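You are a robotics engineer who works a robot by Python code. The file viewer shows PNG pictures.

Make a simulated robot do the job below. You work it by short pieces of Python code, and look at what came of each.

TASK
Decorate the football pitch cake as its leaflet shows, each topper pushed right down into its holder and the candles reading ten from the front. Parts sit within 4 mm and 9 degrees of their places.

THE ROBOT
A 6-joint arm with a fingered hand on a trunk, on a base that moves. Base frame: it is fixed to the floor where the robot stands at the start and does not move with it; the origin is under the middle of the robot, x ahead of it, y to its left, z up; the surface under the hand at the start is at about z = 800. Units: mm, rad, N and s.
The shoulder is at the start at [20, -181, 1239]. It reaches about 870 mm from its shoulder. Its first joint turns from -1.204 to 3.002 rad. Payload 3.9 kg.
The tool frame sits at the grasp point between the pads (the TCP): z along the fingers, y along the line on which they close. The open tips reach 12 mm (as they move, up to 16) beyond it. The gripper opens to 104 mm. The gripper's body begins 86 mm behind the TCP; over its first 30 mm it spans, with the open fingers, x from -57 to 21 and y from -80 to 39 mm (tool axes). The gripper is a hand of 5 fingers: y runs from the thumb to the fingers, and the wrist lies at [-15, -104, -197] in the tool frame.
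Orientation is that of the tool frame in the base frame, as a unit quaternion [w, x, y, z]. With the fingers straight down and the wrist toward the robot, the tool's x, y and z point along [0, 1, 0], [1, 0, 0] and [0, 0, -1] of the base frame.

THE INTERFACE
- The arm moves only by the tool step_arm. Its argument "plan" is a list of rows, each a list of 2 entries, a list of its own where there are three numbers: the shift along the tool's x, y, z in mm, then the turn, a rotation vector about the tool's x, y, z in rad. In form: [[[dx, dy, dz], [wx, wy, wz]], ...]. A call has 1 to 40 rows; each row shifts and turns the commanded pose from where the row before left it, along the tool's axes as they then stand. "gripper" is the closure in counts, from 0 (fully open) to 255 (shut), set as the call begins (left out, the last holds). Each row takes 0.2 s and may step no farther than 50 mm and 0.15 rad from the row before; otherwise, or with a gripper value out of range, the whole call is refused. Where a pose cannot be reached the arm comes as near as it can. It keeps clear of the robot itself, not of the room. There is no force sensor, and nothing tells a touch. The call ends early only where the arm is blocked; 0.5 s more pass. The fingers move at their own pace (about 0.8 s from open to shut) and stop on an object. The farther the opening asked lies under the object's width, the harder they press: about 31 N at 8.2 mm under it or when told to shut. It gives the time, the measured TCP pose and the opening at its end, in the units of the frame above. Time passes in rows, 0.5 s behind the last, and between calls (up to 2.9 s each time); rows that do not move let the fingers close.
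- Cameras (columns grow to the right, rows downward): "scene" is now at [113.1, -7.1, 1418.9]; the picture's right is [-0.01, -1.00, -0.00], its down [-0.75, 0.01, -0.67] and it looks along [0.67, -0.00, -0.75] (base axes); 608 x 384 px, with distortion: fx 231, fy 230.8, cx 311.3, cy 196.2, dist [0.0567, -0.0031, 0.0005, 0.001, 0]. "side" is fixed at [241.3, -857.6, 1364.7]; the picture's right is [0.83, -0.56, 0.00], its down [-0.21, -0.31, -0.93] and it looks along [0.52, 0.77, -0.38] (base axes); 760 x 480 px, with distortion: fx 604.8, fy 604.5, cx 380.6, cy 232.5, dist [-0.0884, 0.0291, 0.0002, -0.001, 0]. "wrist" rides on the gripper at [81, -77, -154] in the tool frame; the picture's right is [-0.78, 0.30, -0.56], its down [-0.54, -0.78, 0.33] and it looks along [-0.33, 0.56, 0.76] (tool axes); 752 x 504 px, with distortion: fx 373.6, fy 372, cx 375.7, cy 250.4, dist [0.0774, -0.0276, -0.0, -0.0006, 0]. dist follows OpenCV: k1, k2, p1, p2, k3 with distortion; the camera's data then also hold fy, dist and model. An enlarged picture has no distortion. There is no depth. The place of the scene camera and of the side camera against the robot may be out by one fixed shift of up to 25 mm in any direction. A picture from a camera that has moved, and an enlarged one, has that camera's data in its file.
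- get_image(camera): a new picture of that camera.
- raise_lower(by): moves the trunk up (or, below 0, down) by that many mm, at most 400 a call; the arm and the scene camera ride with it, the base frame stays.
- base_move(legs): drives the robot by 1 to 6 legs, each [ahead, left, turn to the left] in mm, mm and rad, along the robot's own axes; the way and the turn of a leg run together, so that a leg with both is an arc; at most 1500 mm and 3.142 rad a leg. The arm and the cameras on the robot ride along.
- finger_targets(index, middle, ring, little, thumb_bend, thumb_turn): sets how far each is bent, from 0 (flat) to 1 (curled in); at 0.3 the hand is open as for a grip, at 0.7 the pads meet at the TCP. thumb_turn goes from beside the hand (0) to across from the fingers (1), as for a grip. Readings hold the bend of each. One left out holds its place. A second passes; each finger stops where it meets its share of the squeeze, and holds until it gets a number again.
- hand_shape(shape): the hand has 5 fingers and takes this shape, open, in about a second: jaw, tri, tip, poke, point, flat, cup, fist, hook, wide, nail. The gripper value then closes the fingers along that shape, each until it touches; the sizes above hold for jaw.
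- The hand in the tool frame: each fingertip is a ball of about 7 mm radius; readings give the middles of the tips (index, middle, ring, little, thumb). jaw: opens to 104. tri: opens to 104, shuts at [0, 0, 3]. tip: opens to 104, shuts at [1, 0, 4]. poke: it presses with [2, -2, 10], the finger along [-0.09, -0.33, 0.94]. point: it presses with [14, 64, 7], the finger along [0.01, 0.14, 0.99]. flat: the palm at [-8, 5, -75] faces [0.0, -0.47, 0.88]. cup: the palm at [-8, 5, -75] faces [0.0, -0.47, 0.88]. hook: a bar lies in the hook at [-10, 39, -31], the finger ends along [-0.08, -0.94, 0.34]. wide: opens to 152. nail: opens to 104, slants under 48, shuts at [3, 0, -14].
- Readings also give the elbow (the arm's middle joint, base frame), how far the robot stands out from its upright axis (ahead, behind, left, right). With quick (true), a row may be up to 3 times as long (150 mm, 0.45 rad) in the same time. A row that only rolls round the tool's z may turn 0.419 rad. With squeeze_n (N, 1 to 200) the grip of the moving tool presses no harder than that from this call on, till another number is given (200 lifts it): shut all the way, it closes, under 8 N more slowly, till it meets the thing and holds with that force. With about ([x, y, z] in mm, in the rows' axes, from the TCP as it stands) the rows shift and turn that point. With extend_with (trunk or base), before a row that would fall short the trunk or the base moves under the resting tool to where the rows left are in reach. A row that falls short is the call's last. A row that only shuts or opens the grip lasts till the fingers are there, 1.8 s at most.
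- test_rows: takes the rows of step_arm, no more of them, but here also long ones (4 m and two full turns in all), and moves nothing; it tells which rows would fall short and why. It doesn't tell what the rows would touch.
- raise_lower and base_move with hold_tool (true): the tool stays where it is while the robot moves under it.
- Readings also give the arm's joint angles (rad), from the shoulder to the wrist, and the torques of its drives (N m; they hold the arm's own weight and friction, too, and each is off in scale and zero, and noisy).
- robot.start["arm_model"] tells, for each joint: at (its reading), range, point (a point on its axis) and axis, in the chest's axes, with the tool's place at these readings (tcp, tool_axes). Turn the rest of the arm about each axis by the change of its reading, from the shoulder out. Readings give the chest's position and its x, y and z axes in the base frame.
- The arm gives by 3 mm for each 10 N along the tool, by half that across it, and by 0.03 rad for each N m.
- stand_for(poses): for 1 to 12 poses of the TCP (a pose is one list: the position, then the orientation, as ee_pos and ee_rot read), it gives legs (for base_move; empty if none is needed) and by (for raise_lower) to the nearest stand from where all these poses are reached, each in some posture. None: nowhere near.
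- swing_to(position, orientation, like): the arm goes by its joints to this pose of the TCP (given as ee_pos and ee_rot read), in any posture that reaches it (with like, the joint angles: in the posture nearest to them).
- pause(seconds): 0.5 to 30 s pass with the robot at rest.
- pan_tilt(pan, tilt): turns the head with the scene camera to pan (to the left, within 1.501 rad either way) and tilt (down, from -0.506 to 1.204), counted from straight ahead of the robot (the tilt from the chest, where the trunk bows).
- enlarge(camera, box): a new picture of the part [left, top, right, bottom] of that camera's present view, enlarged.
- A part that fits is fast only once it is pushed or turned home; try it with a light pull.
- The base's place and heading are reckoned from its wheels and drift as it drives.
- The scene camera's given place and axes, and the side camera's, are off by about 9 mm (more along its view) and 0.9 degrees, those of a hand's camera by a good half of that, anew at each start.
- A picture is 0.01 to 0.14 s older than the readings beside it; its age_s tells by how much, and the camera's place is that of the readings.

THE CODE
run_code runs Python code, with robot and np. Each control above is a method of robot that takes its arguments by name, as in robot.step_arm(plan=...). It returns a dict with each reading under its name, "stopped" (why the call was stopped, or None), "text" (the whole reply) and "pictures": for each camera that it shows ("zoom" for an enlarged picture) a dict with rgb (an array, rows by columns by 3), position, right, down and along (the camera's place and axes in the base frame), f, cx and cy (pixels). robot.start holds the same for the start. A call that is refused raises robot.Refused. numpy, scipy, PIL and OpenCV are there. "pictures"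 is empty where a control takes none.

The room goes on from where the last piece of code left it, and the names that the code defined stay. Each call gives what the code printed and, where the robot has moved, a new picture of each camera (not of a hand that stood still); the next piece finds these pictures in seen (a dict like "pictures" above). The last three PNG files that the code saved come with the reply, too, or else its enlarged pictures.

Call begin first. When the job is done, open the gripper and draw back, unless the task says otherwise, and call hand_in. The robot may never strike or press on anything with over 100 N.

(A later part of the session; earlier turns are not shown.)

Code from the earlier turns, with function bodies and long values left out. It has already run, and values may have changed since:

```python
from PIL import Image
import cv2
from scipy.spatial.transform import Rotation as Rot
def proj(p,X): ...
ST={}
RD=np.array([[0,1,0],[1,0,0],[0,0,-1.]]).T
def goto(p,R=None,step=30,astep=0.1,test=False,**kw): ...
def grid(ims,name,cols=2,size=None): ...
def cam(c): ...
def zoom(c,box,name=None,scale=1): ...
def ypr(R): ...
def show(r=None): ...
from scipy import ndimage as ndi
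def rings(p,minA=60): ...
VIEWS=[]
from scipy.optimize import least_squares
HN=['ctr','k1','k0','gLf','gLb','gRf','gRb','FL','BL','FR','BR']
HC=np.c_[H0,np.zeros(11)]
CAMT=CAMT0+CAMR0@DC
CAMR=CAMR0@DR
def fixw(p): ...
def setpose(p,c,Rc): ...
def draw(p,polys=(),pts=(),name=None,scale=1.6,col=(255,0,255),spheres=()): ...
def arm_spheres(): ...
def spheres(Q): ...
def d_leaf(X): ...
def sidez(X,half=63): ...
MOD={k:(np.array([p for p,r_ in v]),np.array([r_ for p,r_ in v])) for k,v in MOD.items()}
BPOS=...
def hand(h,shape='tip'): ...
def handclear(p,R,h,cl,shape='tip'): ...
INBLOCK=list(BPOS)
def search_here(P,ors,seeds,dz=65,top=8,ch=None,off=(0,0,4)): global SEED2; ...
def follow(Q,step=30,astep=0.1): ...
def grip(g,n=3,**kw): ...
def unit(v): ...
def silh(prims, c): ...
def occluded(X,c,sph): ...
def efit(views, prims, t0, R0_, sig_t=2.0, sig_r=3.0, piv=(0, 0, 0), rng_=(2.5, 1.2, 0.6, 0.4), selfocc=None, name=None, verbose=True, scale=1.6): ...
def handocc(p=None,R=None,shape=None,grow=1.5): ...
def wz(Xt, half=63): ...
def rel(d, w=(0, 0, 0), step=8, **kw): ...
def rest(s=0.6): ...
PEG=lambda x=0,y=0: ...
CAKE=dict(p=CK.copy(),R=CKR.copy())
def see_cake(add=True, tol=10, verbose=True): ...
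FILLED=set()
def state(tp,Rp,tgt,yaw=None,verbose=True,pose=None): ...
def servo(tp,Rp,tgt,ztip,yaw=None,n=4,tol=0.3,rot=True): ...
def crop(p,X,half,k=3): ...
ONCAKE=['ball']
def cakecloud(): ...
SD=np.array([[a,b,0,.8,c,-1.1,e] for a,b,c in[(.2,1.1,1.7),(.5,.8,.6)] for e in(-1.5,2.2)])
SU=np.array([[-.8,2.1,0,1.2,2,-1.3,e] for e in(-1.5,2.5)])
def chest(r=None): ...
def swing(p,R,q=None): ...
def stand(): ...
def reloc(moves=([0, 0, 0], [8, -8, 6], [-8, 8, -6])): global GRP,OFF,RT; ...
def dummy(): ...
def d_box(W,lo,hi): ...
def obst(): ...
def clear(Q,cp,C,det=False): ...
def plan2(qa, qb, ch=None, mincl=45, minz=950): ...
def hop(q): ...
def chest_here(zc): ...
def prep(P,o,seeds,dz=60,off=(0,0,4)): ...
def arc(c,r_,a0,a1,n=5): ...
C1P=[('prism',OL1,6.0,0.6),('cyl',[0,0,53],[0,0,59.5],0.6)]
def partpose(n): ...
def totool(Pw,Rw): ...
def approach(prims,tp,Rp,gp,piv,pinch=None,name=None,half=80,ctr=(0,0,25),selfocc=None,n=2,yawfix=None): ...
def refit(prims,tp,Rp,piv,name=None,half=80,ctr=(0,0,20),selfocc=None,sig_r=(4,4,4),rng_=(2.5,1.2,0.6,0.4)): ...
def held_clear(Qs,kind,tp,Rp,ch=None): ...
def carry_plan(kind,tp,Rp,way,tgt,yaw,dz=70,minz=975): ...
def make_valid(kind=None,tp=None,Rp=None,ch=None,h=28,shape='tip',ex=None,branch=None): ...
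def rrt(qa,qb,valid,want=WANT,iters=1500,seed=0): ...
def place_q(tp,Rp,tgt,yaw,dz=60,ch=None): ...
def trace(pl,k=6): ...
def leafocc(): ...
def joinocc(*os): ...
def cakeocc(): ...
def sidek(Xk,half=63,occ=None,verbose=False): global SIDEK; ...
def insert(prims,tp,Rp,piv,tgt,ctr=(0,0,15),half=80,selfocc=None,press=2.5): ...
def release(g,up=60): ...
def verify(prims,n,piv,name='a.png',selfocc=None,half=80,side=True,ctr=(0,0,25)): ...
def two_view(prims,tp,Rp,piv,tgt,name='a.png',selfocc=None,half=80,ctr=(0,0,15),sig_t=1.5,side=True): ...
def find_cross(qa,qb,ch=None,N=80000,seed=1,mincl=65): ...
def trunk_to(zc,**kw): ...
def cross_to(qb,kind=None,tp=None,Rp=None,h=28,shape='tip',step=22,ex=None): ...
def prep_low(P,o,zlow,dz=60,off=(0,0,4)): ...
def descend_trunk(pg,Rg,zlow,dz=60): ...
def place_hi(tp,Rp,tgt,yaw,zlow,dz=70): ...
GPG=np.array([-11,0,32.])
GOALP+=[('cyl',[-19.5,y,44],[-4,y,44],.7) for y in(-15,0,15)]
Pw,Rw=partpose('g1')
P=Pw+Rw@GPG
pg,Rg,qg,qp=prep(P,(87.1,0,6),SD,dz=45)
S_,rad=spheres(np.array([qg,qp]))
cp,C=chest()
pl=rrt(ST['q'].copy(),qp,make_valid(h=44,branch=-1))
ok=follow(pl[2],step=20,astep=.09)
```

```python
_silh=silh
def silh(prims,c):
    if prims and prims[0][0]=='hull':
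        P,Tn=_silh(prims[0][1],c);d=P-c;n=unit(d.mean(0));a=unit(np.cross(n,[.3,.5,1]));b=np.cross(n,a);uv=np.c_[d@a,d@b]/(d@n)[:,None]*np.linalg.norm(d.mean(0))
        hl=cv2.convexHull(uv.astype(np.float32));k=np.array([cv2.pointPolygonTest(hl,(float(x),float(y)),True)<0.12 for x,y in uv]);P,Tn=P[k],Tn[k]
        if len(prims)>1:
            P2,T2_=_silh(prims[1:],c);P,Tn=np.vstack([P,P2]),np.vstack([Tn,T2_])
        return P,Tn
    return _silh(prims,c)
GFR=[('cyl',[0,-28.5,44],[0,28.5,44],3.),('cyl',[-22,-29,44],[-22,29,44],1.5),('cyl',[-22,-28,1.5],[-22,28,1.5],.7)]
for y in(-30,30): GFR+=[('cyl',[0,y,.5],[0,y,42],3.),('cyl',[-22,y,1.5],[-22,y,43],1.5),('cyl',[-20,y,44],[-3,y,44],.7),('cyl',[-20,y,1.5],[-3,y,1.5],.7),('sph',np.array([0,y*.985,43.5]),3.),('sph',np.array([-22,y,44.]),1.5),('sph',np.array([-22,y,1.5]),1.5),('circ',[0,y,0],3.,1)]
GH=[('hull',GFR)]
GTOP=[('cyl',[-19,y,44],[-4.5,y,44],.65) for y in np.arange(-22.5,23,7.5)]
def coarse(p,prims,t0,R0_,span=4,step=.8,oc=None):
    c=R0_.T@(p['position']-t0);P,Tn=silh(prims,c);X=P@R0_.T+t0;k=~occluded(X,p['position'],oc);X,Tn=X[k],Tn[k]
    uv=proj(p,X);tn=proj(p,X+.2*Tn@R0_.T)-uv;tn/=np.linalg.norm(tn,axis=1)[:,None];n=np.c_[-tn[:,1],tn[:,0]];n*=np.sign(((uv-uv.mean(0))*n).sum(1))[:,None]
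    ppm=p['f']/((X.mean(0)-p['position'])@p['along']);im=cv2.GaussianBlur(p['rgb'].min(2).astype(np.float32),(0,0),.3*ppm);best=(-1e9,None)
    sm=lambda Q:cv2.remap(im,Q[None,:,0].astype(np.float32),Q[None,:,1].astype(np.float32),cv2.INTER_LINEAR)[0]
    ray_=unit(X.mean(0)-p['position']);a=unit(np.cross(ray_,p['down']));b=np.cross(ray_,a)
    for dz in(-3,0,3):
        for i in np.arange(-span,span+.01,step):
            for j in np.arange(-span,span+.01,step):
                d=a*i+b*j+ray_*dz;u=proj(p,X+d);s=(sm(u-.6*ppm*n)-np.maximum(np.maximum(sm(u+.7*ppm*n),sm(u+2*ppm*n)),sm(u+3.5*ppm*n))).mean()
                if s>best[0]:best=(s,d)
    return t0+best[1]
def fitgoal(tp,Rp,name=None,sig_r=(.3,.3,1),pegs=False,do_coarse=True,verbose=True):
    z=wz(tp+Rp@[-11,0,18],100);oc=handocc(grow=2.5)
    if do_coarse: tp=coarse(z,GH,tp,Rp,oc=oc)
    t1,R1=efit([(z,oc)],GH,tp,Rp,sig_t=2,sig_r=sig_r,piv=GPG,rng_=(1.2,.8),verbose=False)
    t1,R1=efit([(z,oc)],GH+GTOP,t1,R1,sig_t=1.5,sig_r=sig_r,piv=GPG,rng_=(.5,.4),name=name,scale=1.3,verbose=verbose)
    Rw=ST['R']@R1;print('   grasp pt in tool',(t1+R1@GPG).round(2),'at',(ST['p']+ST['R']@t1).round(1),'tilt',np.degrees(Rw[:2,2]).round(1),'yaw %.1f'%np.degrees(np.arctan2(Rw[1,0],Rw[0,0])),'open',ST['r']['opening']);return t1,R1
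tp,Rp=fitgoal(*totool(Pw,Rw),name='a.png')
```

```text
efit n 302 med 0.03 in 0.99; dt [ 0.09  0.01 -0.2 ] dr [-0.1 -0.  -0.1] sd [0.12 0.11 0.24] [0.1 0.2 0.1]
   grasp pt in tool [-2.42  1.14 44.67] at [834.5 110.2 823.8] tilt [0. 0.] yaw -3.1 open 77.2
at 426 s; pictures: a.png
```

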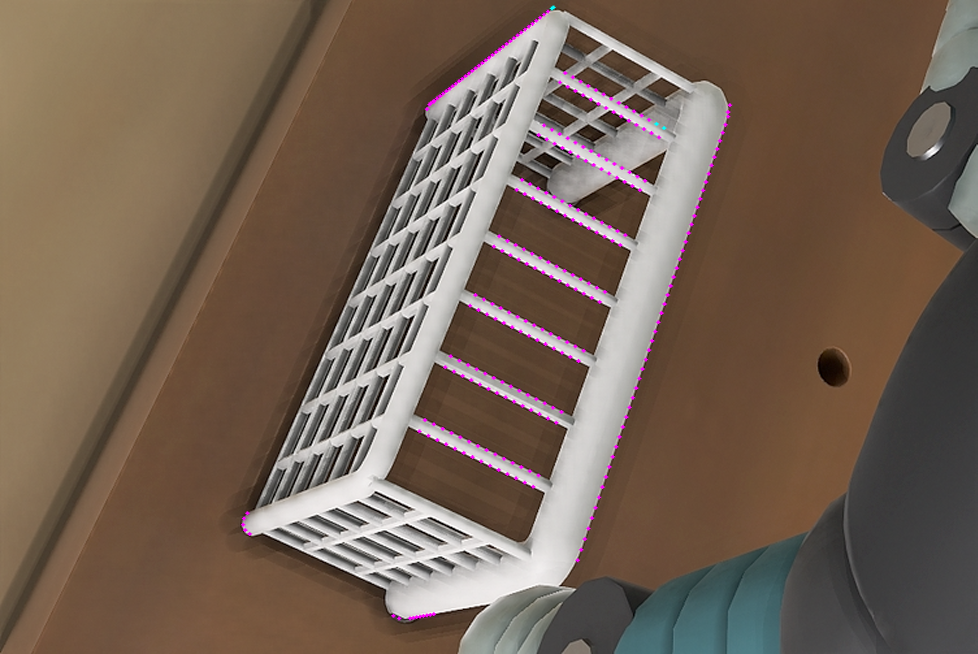

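```python
def silh(prims,c):
    if prims and prims[0][0]=='hull':
        P,Tn=_silh(prims[0][1],c);d=P-c;n=unit(d.mean(0));a=unit(np.cross(n,[.3,.5,1]));b=np.cross(n,a);uv=np.c_[d@a,d@b]/(d@n)[:,None]*np.linalg.norm(d.mean(0))
        hl=cv2.convexHull(uv.astype(np.float32));dd=np.array([cv2.pointPolygonTest(hl,(float(x),float(y)),True) for x,y in uv])
        k=(dd<0.12)|((dd<1.15)&(abs(P[:,2]-1.5)<.75)&(abs(Tn[:,2])<1e-6));P,Tn=P[k],Tn[k]
        if len(prims)>1:
            P2,T2_=_silh(prims[1:],c);P,Tn=np.vstack([P,P2]),np.vstack([Tn,T2_])
        return P,Tn
    return _silh(prims,c)
PINCHW=np.array([0.3,-0.2,3.4])
def approach_goal(tp,Rp):
    d=tp+Rp@GPG-PINCHW;dw=ST['R']@d;rel(dw*[1,1,0.5],step=6);rest();tp,Rp=fitgoal(tp-ST['R'].T@(dw*[1,1,.5]),Rp,verbose=False)
    for i in range(2):
        d=tp+Rp@GPG-PINCHW
        if np.linalg.norm(d)<0.8:break
        rel(ST['R']@d,step=5);rest();tp,Rp=fitgoal(tp-d,Rp,verbose=False)
    return tp,Rp
tp,Rp=approach_goal(tp,Rp);show()
if np.linalg.norm(tp+Rp@GPG-PINCHW)<1.6:
    grip(255,8,squeeze_n=8);rest();print(ST['r']['fingertips']);tp,Rp=fitgoal(tp,Rp,'a.png',sig_r=(3,3,3))
    if 52<ST['r']['opening']<64:
        rel([0,0,8],step=2);rel([0,0,20],step=4);rest();show();tp,Rp=fitgoal(tp,Rp,'b.png',sig_r=(3,3,3))
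        Image.fromarray(crop(sidez(P+[0,0,20]),P+[0,0,15],170,2)['rgb']).save('c.png')
```

```text
grasp pt in tool [-2.84 -0.32 23.85] at [836.2 110.5 825.1] tilt [0.2 0.2] yaw -3.1 open 77.2
   grasp pt in tool [-0.37 -0.23  3.71] at [835.7 109.8 824.1] tilt [0.3 0.2] yaw -3.0 open 77.2
t 429.6 p [824.9 110.8 859.9] ypr [87.3 -0.2  6.4] open 77.2 q [-0.08  1.21  0.    0.81  2.04 -1.23 -1.46] cz 1315.3
[[0.0, 37.1, 4.3], [-9.0, -3.8, -59.3], [-25.7, -4.5, -65.1], [-36.9, -5.0, -70.0], [-0.2, -39.1, 3.3]]
efit n 305 med 0.01 in 0.98; dt [ 0.07 -0.11 -0.13] dr [ 0.1 -0.1  0.1] sd [0.15 0.13 0.23] [0.1 0.2 0.1]
   grasp pt in tool [-0.03 -0.01  3.08] at [835.4 109.9 824.7] tilt [0.5 0.3] yaw -3.0 open 60.4
t 435.9 p [824.5 111.1 888.1] ypr [87.3 -0.2  6.4] open 60.4 q [-0.25  1.32  0.    0.92  2.23 -1.16 -1.44] cz 1315.3
efit n 307 med 0.01 in 0.98; dt [ 0.02 -0.04 -0.04] dr [ 0.1 -0.   0. ] sd [0.14 0.13 0.23] [0.1 0.2 0.1]
   grasp pt in tool [-0.05 -0.02  3.09] at [834.9 110.3 852.9] tilt [0.6 0.3] yaw -3.0 open 60.4
at 436 s; pictures: scene, wrist, side, a.png, b.png, c.png
```

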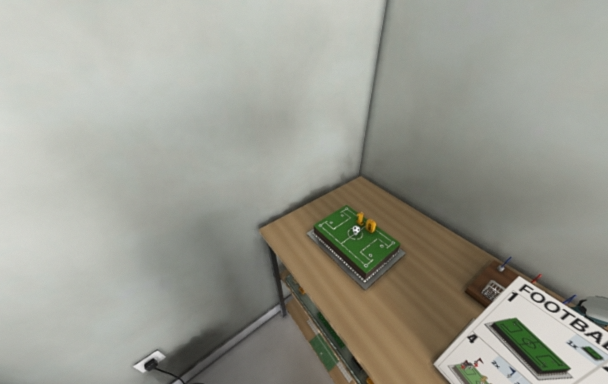

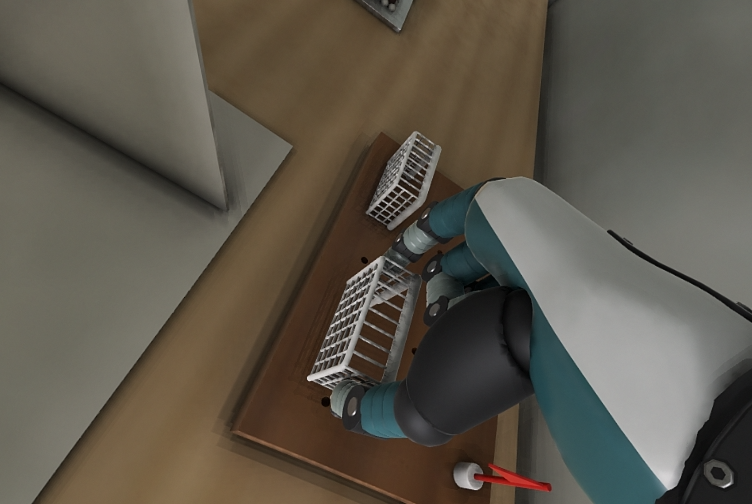

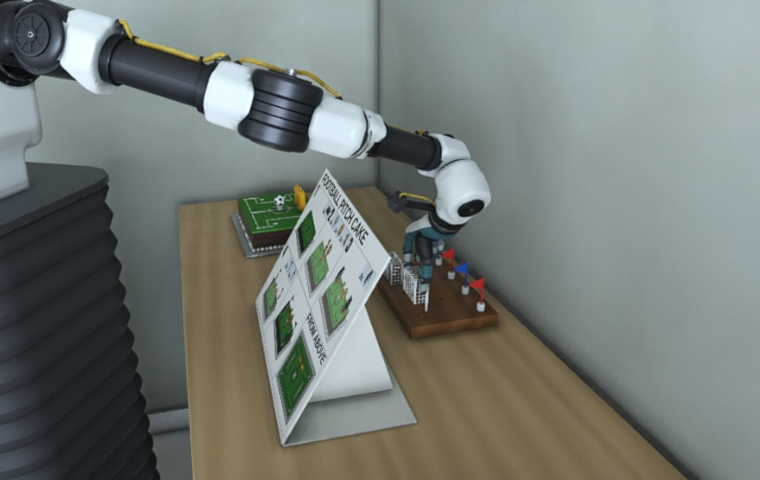

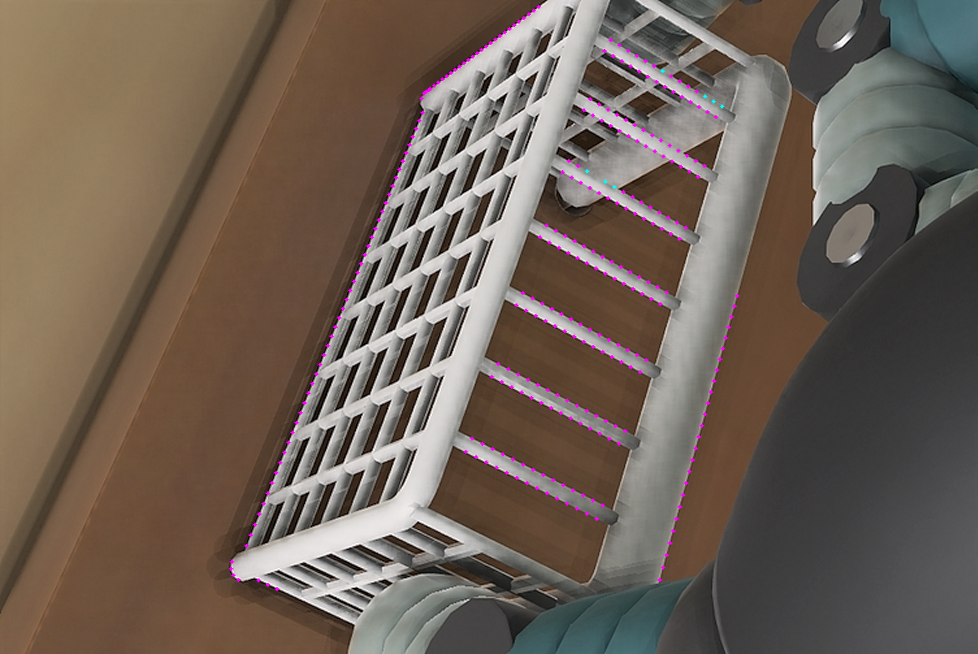

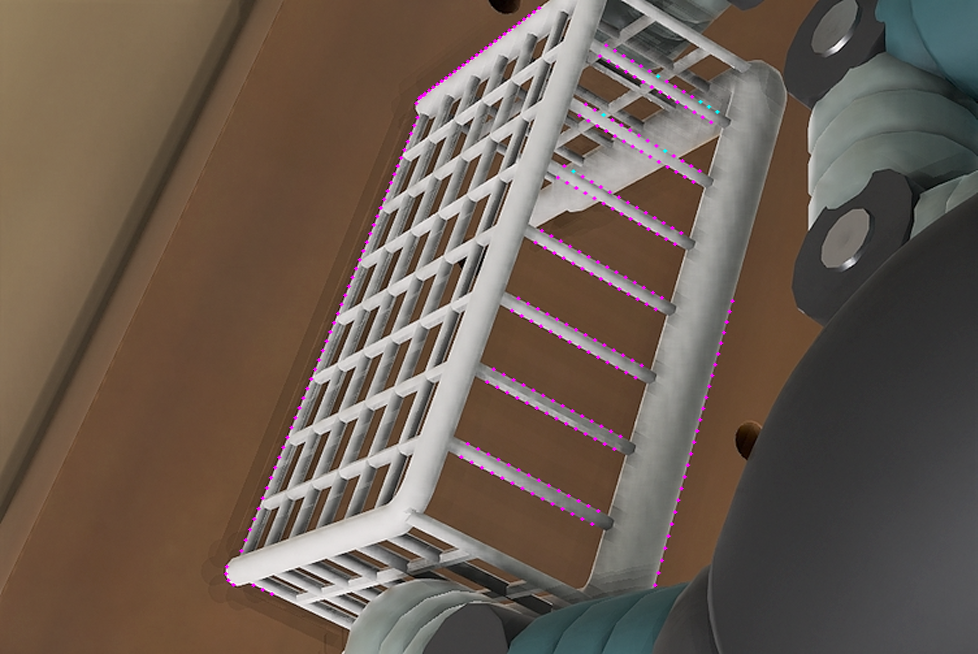

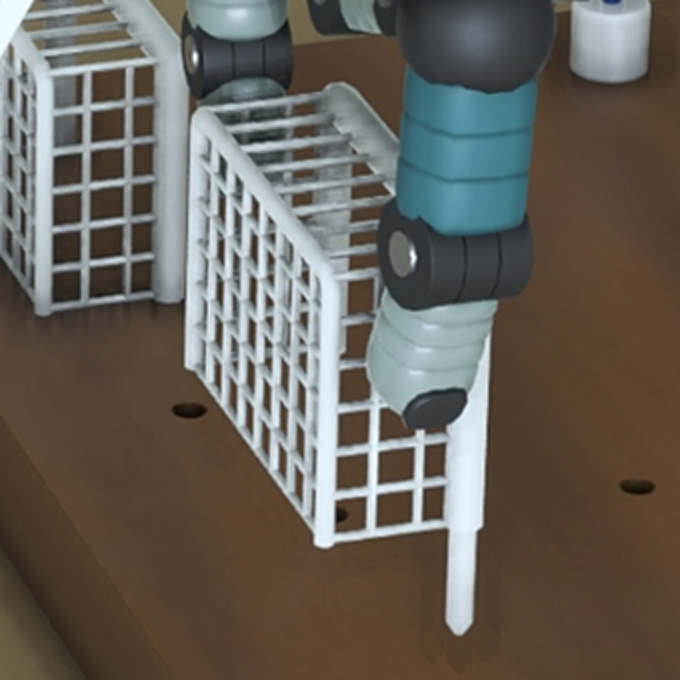

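```python
INBLOCK.remove('g1');BPOS['g2']=('goal',-45.5,70,0)
rel([0,0,14],step=5)
pp,Rq,qhi=place_hi(tp,Rp,[0,96],-89.8,1220)
print('fingers vs cake toppers',handclear(pp,Rq,44,cakecloud()))
pl=rrt(ST['q'].copy(),qhi,make_valid('goal',tp,Rp,h=38,branch=-1));trace(pl)
ok=follow(pl[2],step=16,astep=.08);show()
if ok and descend_trunk(pp,Rq,1220,dz=70):
    rest();tp,Rp=fitgoal(tp,Rp,'a.png',sig_r=(3,3,3),do_coarse=False);state(tp,Rp,[0,96],pose=see_cake())
```

```text
-89.8 [0. 0. 6.] score 76 leaf 94 wall 80 smin 30 jm 0.19[ 1.16 -0.2   0.    0.38 -0.69 -1.2   1.34]
[[1220.0, 0.0, 260.0, 80.4, 150.1, 46.4, 0.2], [1251.8, 0.0, 276.0, 80.4, 178.2, 39.4, 0.2], [1283.6, 0.0, 291.8, 80.4, 207.2, 34.4, 0.2], [1315.4, 0.0, 308.4, 80.4, 236.8, 28.7, 0.2]]
fingers vs cake toppers 40.741735662902876
path n 61 min leaf/wall/hand/smin/jm/down [32.15 45.17 26.15 23.14  0.2   0.86] ends [ 28.8 114.9  23.6  22.6   0.5   1. ] [230.   81.9  75.   28.7   0.2   1. ]
826 119 908 (84 0 7) | 848 169 928 (71 2 14) | 871 227 958 (58 3 22) | 891 289 991 (48 2 29) | 900 348 1002 (46 0 26) | 893 413 995 (38 -7 27) | 867 490 995 (28 -16 26) | 812 604 999 (21 -18 23) | 731 708 1001 (16 -17 20) | 704 735 1015 (6 -11 11) | 677 760 1056 (0 0 5)
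t 452.5 p [ 679.6  760.1 1053.1] ypr [0.3 0.1 6. ] open 59.9 q [ 1.21 -0.2   0.    0.43 -0.64 -1.31  1.26] cz 1314.9
t 454.3 p [ 678.   759.2 1025.6] ypr [0.3 0.  6.1] open 59.9 q [ 1.19 -0.2   0.    0.49 -0.64 -1.34  1.24] cz 1283.9
t 455.4 p [677.9 759.7 993.5] ypr [0.3 0.  6.1] open 59.9 q [ 1.18 -0.2   0.    0.55 -0.65 -1.36  1.23] cz 1251.4
t 456.6 p [677.7 761.  963.5] ypr [ 0.6 -0.2  5.9] open 61.1 q [ 1.17 -0.21  0.    0.62 -0.64 -1.4   1.19] cz 1219.6
efit n 305 med 0.03 in 0.98; dt [-0.   -0.05  0.01] dr [ 0.1 -0.   0.1] sd [0.15 0.13 0.23] [0.1 0.2 0.1]
   grasp pt in tool [-0.41 -0.01  3.41] at [678.5 749.3 926.4] tilt [0.  0.3] yaw -89.2 open 61.1
holders ['gLf', 'gRb', 'FL', 'BL'] rms 0.02 cake at [678.7 653.8 856.3] drot [-0.01 -0.07  0.06]
tip [ 0.15 -0.56 52.14] seat [ 0.18 -0.48 70.14] tilt [0.1 0.3] yaw -89.5
at 457 s; pictures: scene, wrist, side, a.png
```

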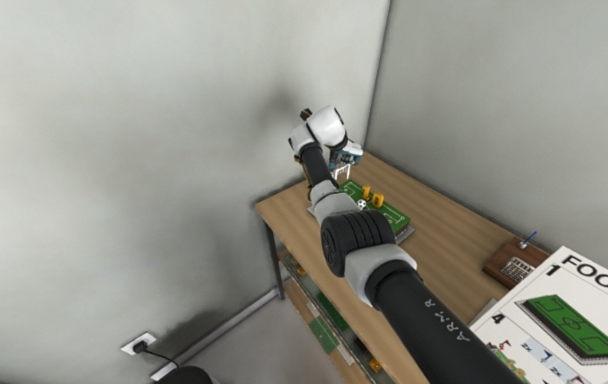

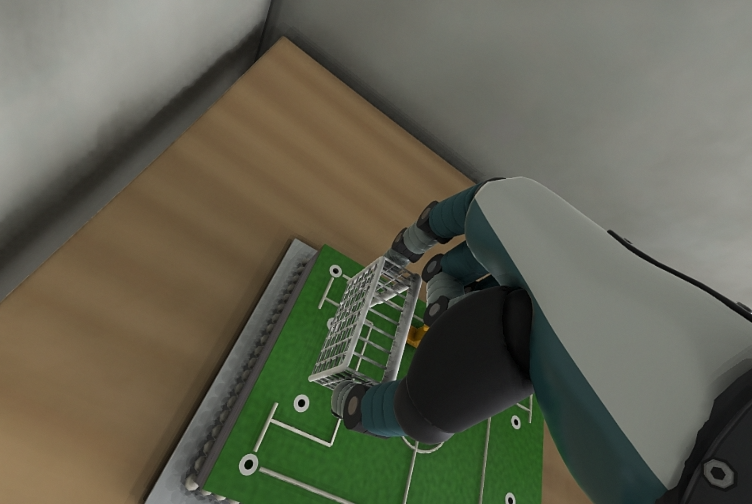

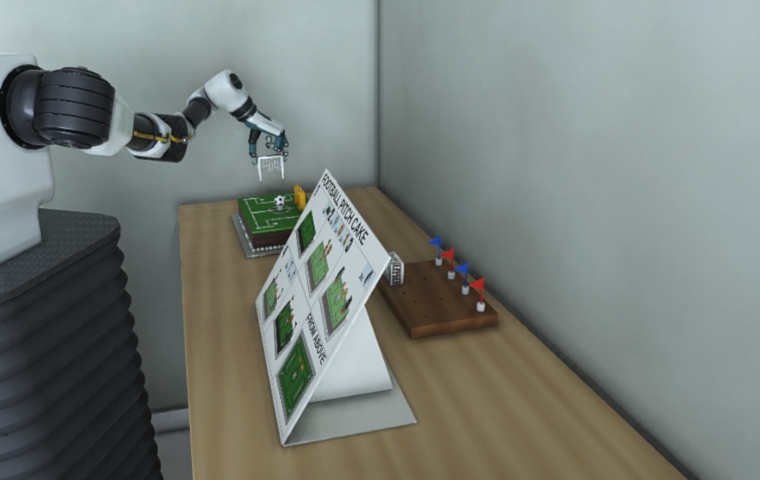

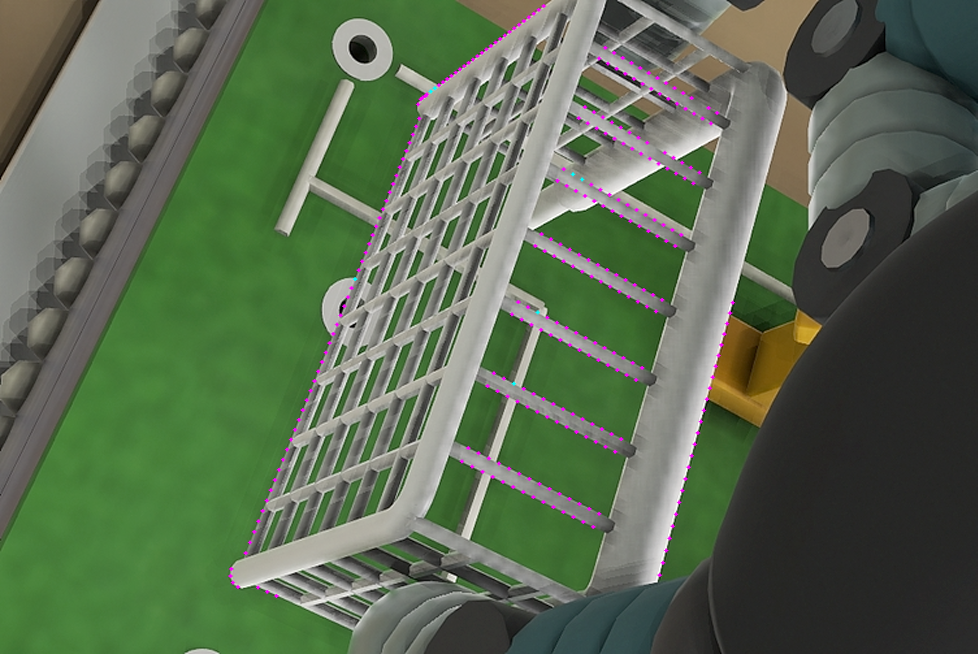

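```python
def rect2(p,O,ex,ey,xr,yr,ppm):
    xs=np.arange(xr[0],xr[1],1/ppm);ys=np.arange(yr[1],yr[0],-1/ppm);X,Y=np.meshgrid(xs,ys)
    uv=proj(p,np.array(O,float)+X.reshape(-1,1)*np.array(ex)+Y.reshape(-1,1)*np.array(ey));return cv2.remap(p['rgb'],uv[:,0].reshape(X.shape).astype(np.float32),uv[:,1].reshape(X.shape).astype(np.float32),cv2.INTER_CUBIC)
KV=[setpose(V['w'],V['ck'],V['Rk']) for V in VIEWS[:9]]
# per-line fit: offset across and height, over nine views
def fitline(a,b,r_,kind='cyl'):
    a=np.array(a,float);b=np.array(b,float);ax=unit(b-a);prim=[('cyl',a,b,r_)] if kind=='cyl' else [('line',a,b)]
    sig=np.where(abs(ax)>.5,.01,3.)
    views=[(p,(lambda Hp,Hr:(Hp@(V['Rk']@CAMR.T).T+V['ck']-V['Rk']@CAMR.T@CAMT,Hr+12))(*hand(57))) for p,V in zip(KV,VIEWS[:9])]
    views=[v for v in views if (lambda u:((u>5).all(1)&(u[:,0]<380)&(u[:,1]<499)).all())(proj(v[0],[a,b]))]
    t,R=efit(views,prim,np.zeros(3),np.eye(3),sig_t=sig,sig_r=.001,rng_=(2.,1.2,.8),verbose=False);return len(views),(a+t).round(2)
im=rect2(KV[8],[0,0,0],[0,-1,0],[1,0,0],(-135,135),(-95,95),4).copy()
for x in range(-130,131,10): cv2.line(im,((x+135)*4,0),((x+135)*4,12 if x%50 else 760),(0,255,255),1)
for y in range(-90,91,10): cv2.line(im,(0,(95-y)*4),(12 if y%50 else 1080,(95-y)*4),(0,255,255),1)
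Image.fromarray(im).save('a.png')
for a,b in [((-72,20,0),(-72,95,0)),((72,20,0),(72,95,0)),((-65,0,0),(-32,0,0))]: print(fitline(a,b,1.1))
```

```text
(6, array([-72.17,  20.  ,   0.82]))
(5, array([71.58, 20.  ,  0.99]))
(8, array([-65.  ,  -0.15,   0.09]))
at 457 s; pictures: a.png
```

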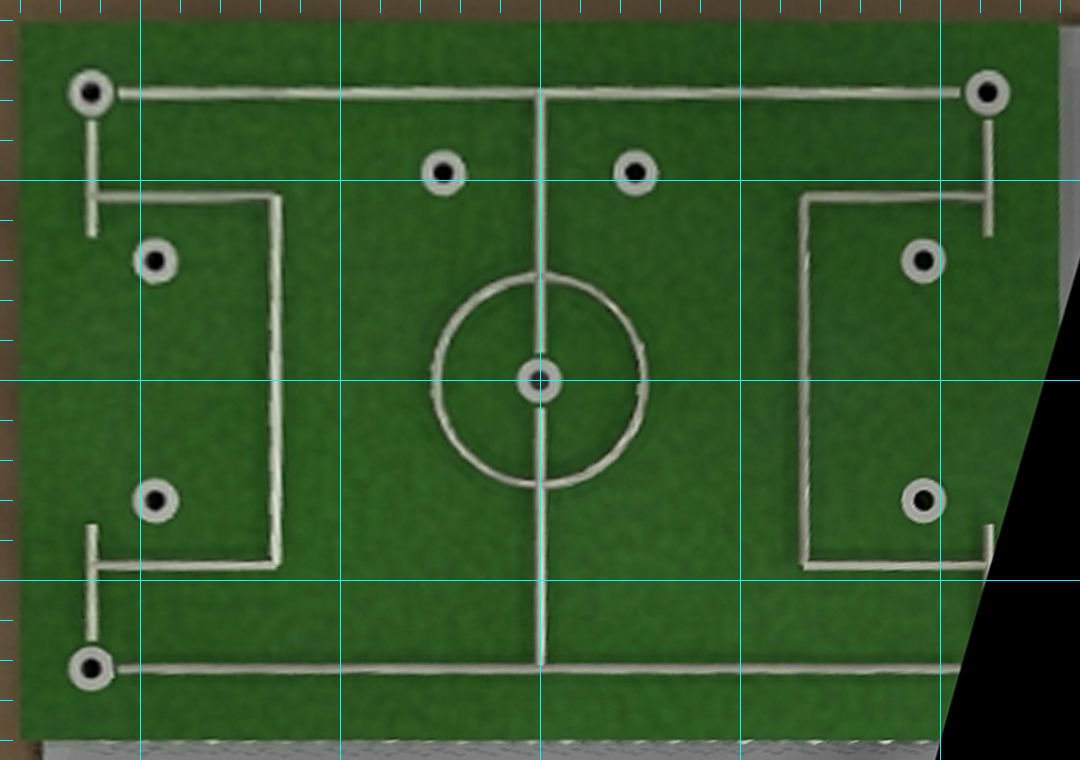

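```python
LINES=[((s*72,-103),(s*72,103)) for s in(-1,1)]+[((s*38,t*112),(s*63,t*112)) for s in(-1,1) for t in(-1,1)]+[((s*46,t*69),(s*46,t*109)) for s in(-1,1) for t in(-1,1)]+[((-43,t*66),(43,t*66)) for t in(-1,1)]+[((s*30,0),(s*69,0)) for s in(-1,1)]
LP=[];LT=[]
for a,b in LINES:
    a=np.r_[a,0.];b=np.r_[b,0.]
    for t in np.linspace(0,1,int(np.linalg.norm(b-a)/3)+1):LP.append(a+(b-a)*t);LT.append(unit(b-a))
for t in np.linspace(0,2*np.pi,48,endpoint=False):LP.append(np.array([26*np.cos(t),26*np.sin(t),0]));LT.append(np.array([-np.sin(t),np.cos(t),0]))
LP=np.array(LP);LT=np.array(LT);LZ=0.45
def line_obs(z,c,Rc,occ):
    p=setpose(z,c,Rc);X=LP+[0,0,LZ];k=~occluded(X,c,occ)&((X-c)@Rc[:,2]>60);X,Tn=X[k],LT[k]
    if not len(X): return np.zeros((0,7))
    uv=proj(p,X);tn=proj(p,X+.2*Tn)-uv;tn/=np.linalg.norm(tn,axis=1)[:,None];n=np.c_[-tn[:,1],tn[:,0]];ppm=p['f']/((X-c)@Rc[:,2])
    s=np.linspace(-5.5,5.5,111);Q=uv[:,None]+(s[None]*ppm[:,None])[...,None]*n[:,None];H,W=z['rgb'].shape[:2]
    k=(Q.min(1)>1).all(1)&(Q[...,0].max(1)<W-2)&(Q[...,1].max(1)<H-2)
    if not k.any(): return np.zeros((0,7))
    im=z['rgb'].astype(np.float32);pr=cv2.remap(im,Q[k][...,0].astype(np.float32),Q[k][...,1].astype(np.float32),cv2.INTER_LINEAR);out=[]
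    for X_,u_,n_,m_,pf in zip(X[k],uv[k],n[k],ppm[k],pr):
        ratio=(pf[:,2]+3)/(pf[:,1]+3);m=ratio>0.6;lab,nl=ndi.label(m)
        if nl!=1 or m[:4].any() or m[-4:].any(): continue
        i=np.where(m)[0];wd=(i[-1]-i[0]+1)*.1
        if not 1.3<wd<3.9 or np.median(ratio[~m])>0.5: continue
        q=u_+n_*m_*(s[i[0]]+s[i[-1]])/2;out.append([*X_,(q[0]-p['cx'])/p['f'],(q[1]-p['cy'])/p['f'],*n_])
    return np.array(out).reshape(-1,7)
HELD=None
def see_cake(add=False,tol=10,verbose=True,wl=0.25,wring=1.):
    w=fixw(cam('wrist'));Rw=np.c_[w['right'],w['down'],w['along']];c0=CAKE['R'].T@(w['position']-CAKE['p']);Rc0=CAKE['R'].T@Rw
    def occs(c,Rc):
        Rt=Rc@CAMR.T;pt=c-Rt@CAMT;o=[handocc(pt,Rt,grow=1),cakeocc()]
        if HELD: k,tp,Rp=HELD;o.append(((MOD[k][0]@Rp.T+tp)@Rt.T+pt,MOD[k][1]+2.5))
        return joinocc(*o)
    X=np.vstack([HC[[i for i in range(11) if HN[i] not in FILLED]].reshape(-1,3),LP[::3]]);nr=11-len(FILLED);pk=setpose(w,c0,Rc0);uv=proj(pk,X);Y=(X-c0)@Rc0
    vis=(uv[:,0]>8)&(uv[:,0]<600)&(uv[:,1]>8)&(uv[:,1]<496)&(abs(Y[:,0]/Y[:,2])<1.2)&(abs(Y[:,1]/Y[:,2])<.9)&~occluded(X,c0,handocc(c0-Rc0@CAMR.T@CAMT,Rc0@CAMR.T,grow=-2))
    wt=np.where(np.arange(len(X))<nr,8.,1.)*vis;tiles=[]
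    for k in range(4):
        best=(0,)
        for l in range(0,752-300+1,25):
            for t in list(range(0,304,25))+[304]:
                ins=(uv[:,0]>l+(18 if l else 6))&(uv[:,0]<l+282)&(uv[:,1]>t+(18 if t else 6))&(uv[:,1]<t+(182 if t<304 else 194));sc=wt[ins].sum()
                if sc>best[0]:best=(sc,l,t,ins)
        if best[0]<5:break
        wt[best[3]]=0;tiles.append(zoom('wrist',[best[1],best[2],best[1]+300,best[2]+200]))
    obs=[((u-z['cx'])/z['f'],(v-z['cy'])/z['f'],d/z['f']) for z in tiles for u,v,d in rings(z)];m=[]
    for x,y,d in obs:
        dv=Rc0@[x,y,1];P_=c0-dv*c0[2]/dv[2];k=np.linalg.norm(HC-P_,axis=1);j=k.argmin()
        if k[j]<tol:m.append((j,x,y))
    m=np.array(m).reshape(-1,3);x=np.zeros(6);pose=lambda x:(c0+x[:3],Rot.from_rotvec(x[3:]/200).as_matrix()@Rc0);lo=np.zeros((0,7))
    for it in range(3):
        if it>0 or len(m)<2:
            c,Rc=pose(x);oc=occs(c,Rc);lo=np.vstack([line_obs(z,c,Rc,oc) for z in tiles])
        def f(x):
            c,Rc=pose(x);Y=(HC[m[:,0].astype(int)]-c)@Rc;Z=(lo[:,:3]-c)@Rc
            return np.r_[wring*((Y[:,:2]/Y[:,2:]-m[:,1:])*Y[:,2:]).ravel(),wl*((Z[:,:2]/Z[:,2:]-lo[:,3:5])*lo[:,5:]).sum(1)*Z[:,2],x[3:]*.12,x[:3]*(.02 if tol<15 else .003)]
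        s=least_squares(f,x,loss='soft_l1',f_scale=.1);x=s.x
    c,Rc=pose(x);Rt=Rc@CAMR.T;pt=c-Rt@CAMT;el=s.fun[2*len(m):-6]/max(wl,1e-9);sd=0.05*np.sqrt(np.diag(np.linalg.inv(s.jac.T@s.jac)))
    if verbose or len(lo)+8*len(set(m[:,0]))<25: print('holders',[HN[int(i)] for i in sorted(set(m[:,0]))],'lines',len(lo),'rms %.2f'%(np.sqrt((el**2).mean()) if len(el) else 0),'tool',pt.round(2),'cake at',(ST['p']-CAKE['R']@pt).round(1),'drot',np.degrees(x[3:]/200).round(2))
    return pt,Rt
HELD=('goal',tp,Rp)
see_cake(wl=1e-4);see_cake();
for LZ in(0.,0.45,0.9): see_cake(wring=1e-4)
LZ=0.45;dummy()
```

```text
holders ['gLf', 'gRb', 'FL', 'BL'] lines 88 rms 0.13 tool [  0.07 106.7  105.47] cake at [678.7 653.8 856.3] drot [-0.    0.   -0.06]
holders ['gLf', 'gRb', 'FL', 'BL'] lines 89 rms 0.09 tool [  0.35 106.69 105.69] cake at [678.5 653.8 856.1] drot [ 0.02  0.14 -0.07]
holders ['gLf', 'gRb', 'FL', 'BL'] lines 90 rms 0.07 tool [  0.18 106.68 105.58] cake at [678.6 653.8 856.2] drot [ 0.05  0.04 -0.08]
holders ['gLf', 'gRb', 'FL', 'BL'] lines 89 rms 0.07 tool [  0.17 106.68 106.06] cake at [678.6 653.8 855.7] drot [ 0.06  0.04 -0.08]
holders ['gLf', 'gRb', 'FL', 'BL'] lines 90 rms 0.07 tool [  0.18 106.68 106.47] cake at [678.6 653.8 855.3] drot [ 0.06  0.04 -0.07]
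at 457 s; pictures: z.png
```

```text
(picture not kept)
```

```python
import inspect
LZ=0.
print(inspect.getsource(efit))
tp,Rp=fitgoal(tp,Rp,name='a.png',sig_r=(2,2,2),do_coarse=False);HELD=('goal',tp,Rp)
pt,Rt=servo(tp,Rp,[0,96],20.,yaw=-90,n=2)
```

```text
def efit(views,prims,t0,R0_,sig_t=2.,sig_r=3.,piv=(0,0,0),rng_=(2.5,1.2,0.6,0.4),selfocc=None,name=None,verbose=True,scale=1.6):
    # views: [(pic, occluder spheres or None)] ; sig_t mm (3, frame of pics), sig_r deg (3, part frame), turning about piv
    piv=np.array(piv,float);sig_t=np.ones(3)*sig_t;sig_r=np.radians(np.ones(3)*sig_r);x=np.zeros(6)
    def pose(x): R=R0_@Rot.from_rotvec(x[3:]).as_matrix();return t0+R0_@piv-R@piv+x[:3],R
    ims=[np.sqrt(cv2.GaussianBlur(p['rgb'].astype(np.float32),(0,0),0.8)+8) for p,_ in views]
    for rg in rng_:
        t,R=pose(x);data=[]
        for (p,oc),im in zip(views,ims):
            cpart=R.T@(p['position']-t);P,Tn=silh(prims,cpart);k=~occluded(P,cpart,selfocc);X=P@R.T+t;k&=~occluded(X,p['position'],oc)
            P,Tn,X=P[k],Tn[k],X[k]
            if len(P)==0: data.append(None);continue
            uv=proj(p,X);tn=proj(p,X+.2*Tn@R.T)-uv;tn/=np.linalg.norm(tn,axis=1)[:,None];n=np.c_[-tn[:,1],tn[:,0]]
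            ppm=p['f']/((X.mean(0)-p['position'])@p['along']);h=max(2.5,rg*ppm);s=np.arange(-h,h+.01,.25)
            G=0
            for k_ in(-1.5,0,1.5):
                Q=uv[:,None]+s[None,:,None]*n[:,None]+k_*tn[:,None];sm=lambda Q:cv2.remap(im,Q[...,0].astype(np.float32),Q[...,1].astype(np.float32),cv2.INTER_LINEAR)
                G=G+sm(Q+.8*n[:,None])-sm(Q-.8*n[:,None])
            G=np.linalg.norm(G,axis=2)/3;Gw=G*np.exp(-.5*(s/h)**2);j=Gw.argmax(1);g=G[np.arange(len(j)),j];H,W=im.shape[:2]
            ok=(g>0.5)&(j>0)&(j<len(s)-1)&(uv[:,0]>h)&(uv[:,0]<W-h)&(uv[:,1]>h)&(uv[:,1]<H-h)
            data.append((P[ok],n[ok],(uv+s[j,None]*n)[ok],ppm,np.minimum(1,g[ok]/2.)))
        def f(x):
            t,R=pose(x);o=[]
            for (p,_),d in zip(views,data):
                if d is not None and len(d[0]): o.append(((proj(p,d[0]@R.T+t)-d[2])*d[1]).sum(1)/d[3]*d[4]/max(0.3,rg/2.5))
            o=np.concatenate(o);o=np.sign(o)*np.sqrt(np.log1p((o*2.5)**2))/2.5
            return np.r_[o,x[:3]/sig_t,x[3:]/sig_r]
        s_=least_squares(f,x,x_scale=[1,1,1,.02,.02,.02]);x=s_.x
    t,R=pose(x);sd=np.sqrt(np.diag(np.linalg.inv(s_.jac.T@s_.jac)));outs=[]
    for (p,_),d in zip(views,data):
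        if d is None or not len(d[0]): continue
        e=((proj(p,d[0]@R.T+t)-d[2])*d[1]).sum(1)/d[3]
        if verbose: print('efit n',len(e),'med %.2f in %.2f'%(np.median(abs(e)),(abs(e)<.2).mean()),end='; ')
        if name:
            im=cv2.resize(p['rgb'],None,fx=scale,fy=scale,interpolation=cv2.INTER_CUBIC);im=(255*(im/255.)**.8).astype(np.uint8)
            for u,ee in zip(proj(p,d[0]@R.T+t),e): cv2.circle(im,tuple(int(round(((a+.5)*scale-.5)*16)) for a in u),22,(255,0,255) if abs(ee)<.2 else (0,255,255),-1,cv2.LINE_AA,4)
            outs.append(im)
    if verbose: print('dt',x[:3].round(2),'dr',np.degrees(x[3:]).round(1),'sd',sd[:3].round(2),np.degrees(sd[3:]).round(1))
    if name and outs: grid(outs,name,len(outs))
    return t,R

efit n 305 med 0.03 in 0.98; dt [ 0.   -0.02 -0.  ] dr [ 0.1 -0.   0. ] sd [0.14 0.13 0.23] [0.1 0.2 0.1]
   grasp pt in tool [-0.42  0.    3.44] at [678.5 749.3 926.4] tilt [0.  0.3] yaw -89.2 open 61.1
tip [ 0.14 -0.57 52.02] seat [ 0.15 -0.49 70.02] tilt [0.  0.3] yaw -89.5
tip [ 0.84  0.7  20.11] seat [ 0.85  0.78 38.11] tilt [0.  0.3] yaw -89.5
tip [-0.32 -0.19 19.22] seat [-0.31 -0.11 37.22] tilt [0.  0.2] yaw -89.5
at 460 s; pictures: scene, wrist, side, a.png
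```

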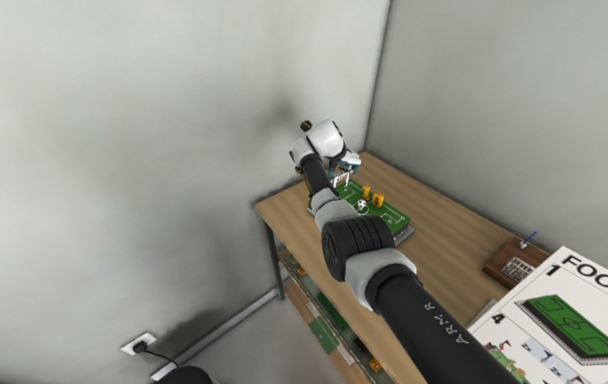

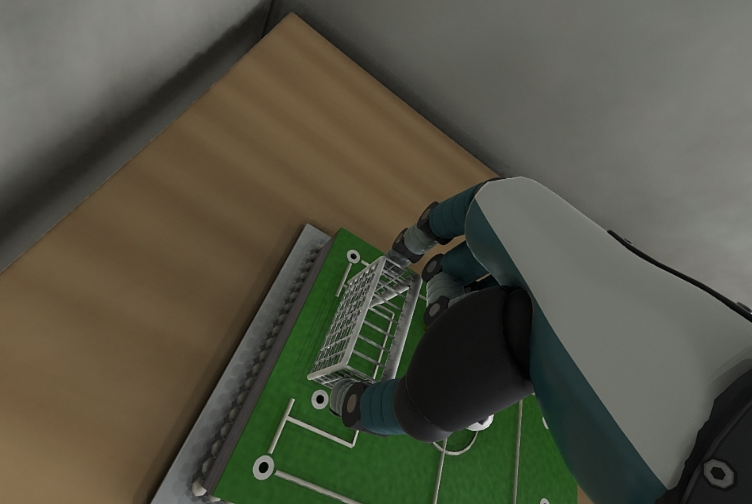

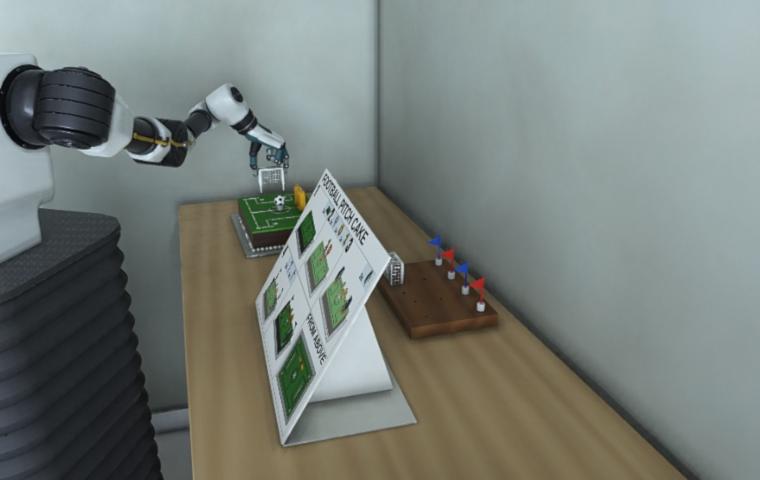

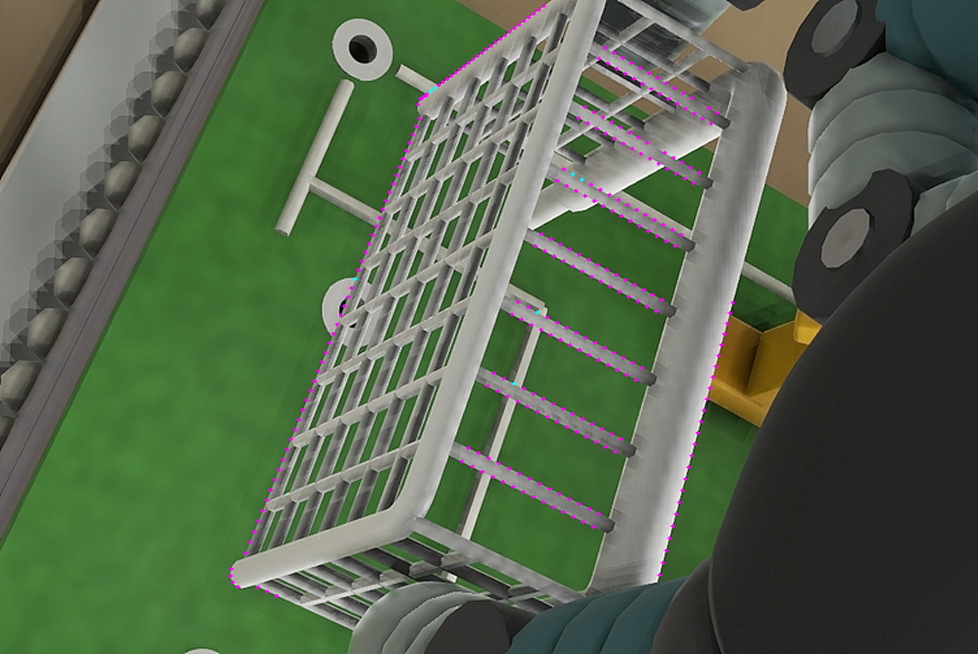

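```python
print(GH,GTOP, PEG(0,30))
pt,Rt=servo(tp,Rp,[0,96],4.,yaw=-90,n=3)
X=pt+Rt@tp
ho=handocc(pt,Rt);own=((MOD['goal'][0]@Rp.T+tp)@Rt.T+pt,MOD['goal'][1]+2)
sk=sidek(X*[.6,.6,.6],occ=joinocc(ho,own))
c=crop(sk,X+[0,0,5],70,5)
Rw=Rt@Rp
pts=np.array([X+Rw@[0,s,-k] for s in(-30,30) for k in (0,9,18)]+[[s,96,0] for s in (-30,30)])
im=c['rgb'].copy()
for u in proj(c,pts): cv2.circle(im,(int(round(u[0])),int(round(u[1]))),2,(255,0,0),-1)
grid([im],'a.png',1)
```

```text
[('hull', [('cyl', [0, -28.5, 44], [0, 28.5, 44], 3.0), ('cyl', [-22, -29, 44], [-22, 29, 44], 1.5), ('cyl', [-22, -28, 1.5], [-22, 28, 1.5], 0.7), ('cyl', [0, -30, 0.5], [0, -30, 42], 3.0), ('cyl', [-22, -30, 1.5], [-22, -30, 43], 1.5), ('cyl', [-20, -30, 44], [-3, -30, 44], 0.7), ('cyl', [-20, -30, 1.5], [-3, -30, 1.5], 0.7), ('sph', array([  0.  , -29.55,  43.5 ]), 3.0), ('sph', array([-22., -30.,  44.]), 1.5), ('sph', array([-22. , -30. ,   1.5]), 1.5), ('circ', [0, -30, 0], 3.0, 1), ('cyl', [0, 30, 0.5], [0, 30, 42], 3.0), ('cyl', [-22, 30, 1.5], [-22, 30, 43], 1.5), ('cyl', [-20, 30, 44], [-3, 30, 44], 0.7), ('cyl', [-20, 30, 1.5], [-3, 30, 1.5], 0.7), ('sph', array([ 0.  , 29.55, 43.5 ]), 3.0), ('sph', array([-22.,  30.,  44.]), 1.5), ('sph', array([-22. ,  30. ,   1.5]), 1.5), ('circ', [0, 30, 0], 3.0, 1)])] [('cyl', [-19, np.float64(-22.5), 44], [-4.5, np.float64(-22.5), 44], 0.65), ('cyl', [-19, np.float64(-15.0), 44], [-4.5, np.float64(-15.0), 44], 0.65), ('cyl', [-19, np.float64(-7.5), 44], [-4.5, np.float64(-7.5), 44], 0.65), ('cyl', [-19, np.float64(0.0), 44], [-4.5, np.float64(0.0), 44], 0.65), ('cyl', [-19, np.float64(7.5), 44], [-4.5, np.float64(7.5), 44], 0.65), ('cyl', [-19, np.float64(15.0), 44], [-4.5, np.float64(15.0), 44], 0.65), ('cyl', [-19, np.float64(22.5), 44], [-4.5, np.float64(22.5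), 44], 0.65)] [('cyl', [0, 30, -1], [0, 30, -15], 2.0)]
tip [-0.32 -0.2  19.22] seat [-0.31 -0.12 37.22] tilt [0.  0.2] yaw -89.5
tip [-0.03 -0.21  4.87] seat [-0.02 -0.14 22.87] tilt [0.  0.2] yaw -89.5
at 462 s; pictures: scene, wrist, side, a.png
```

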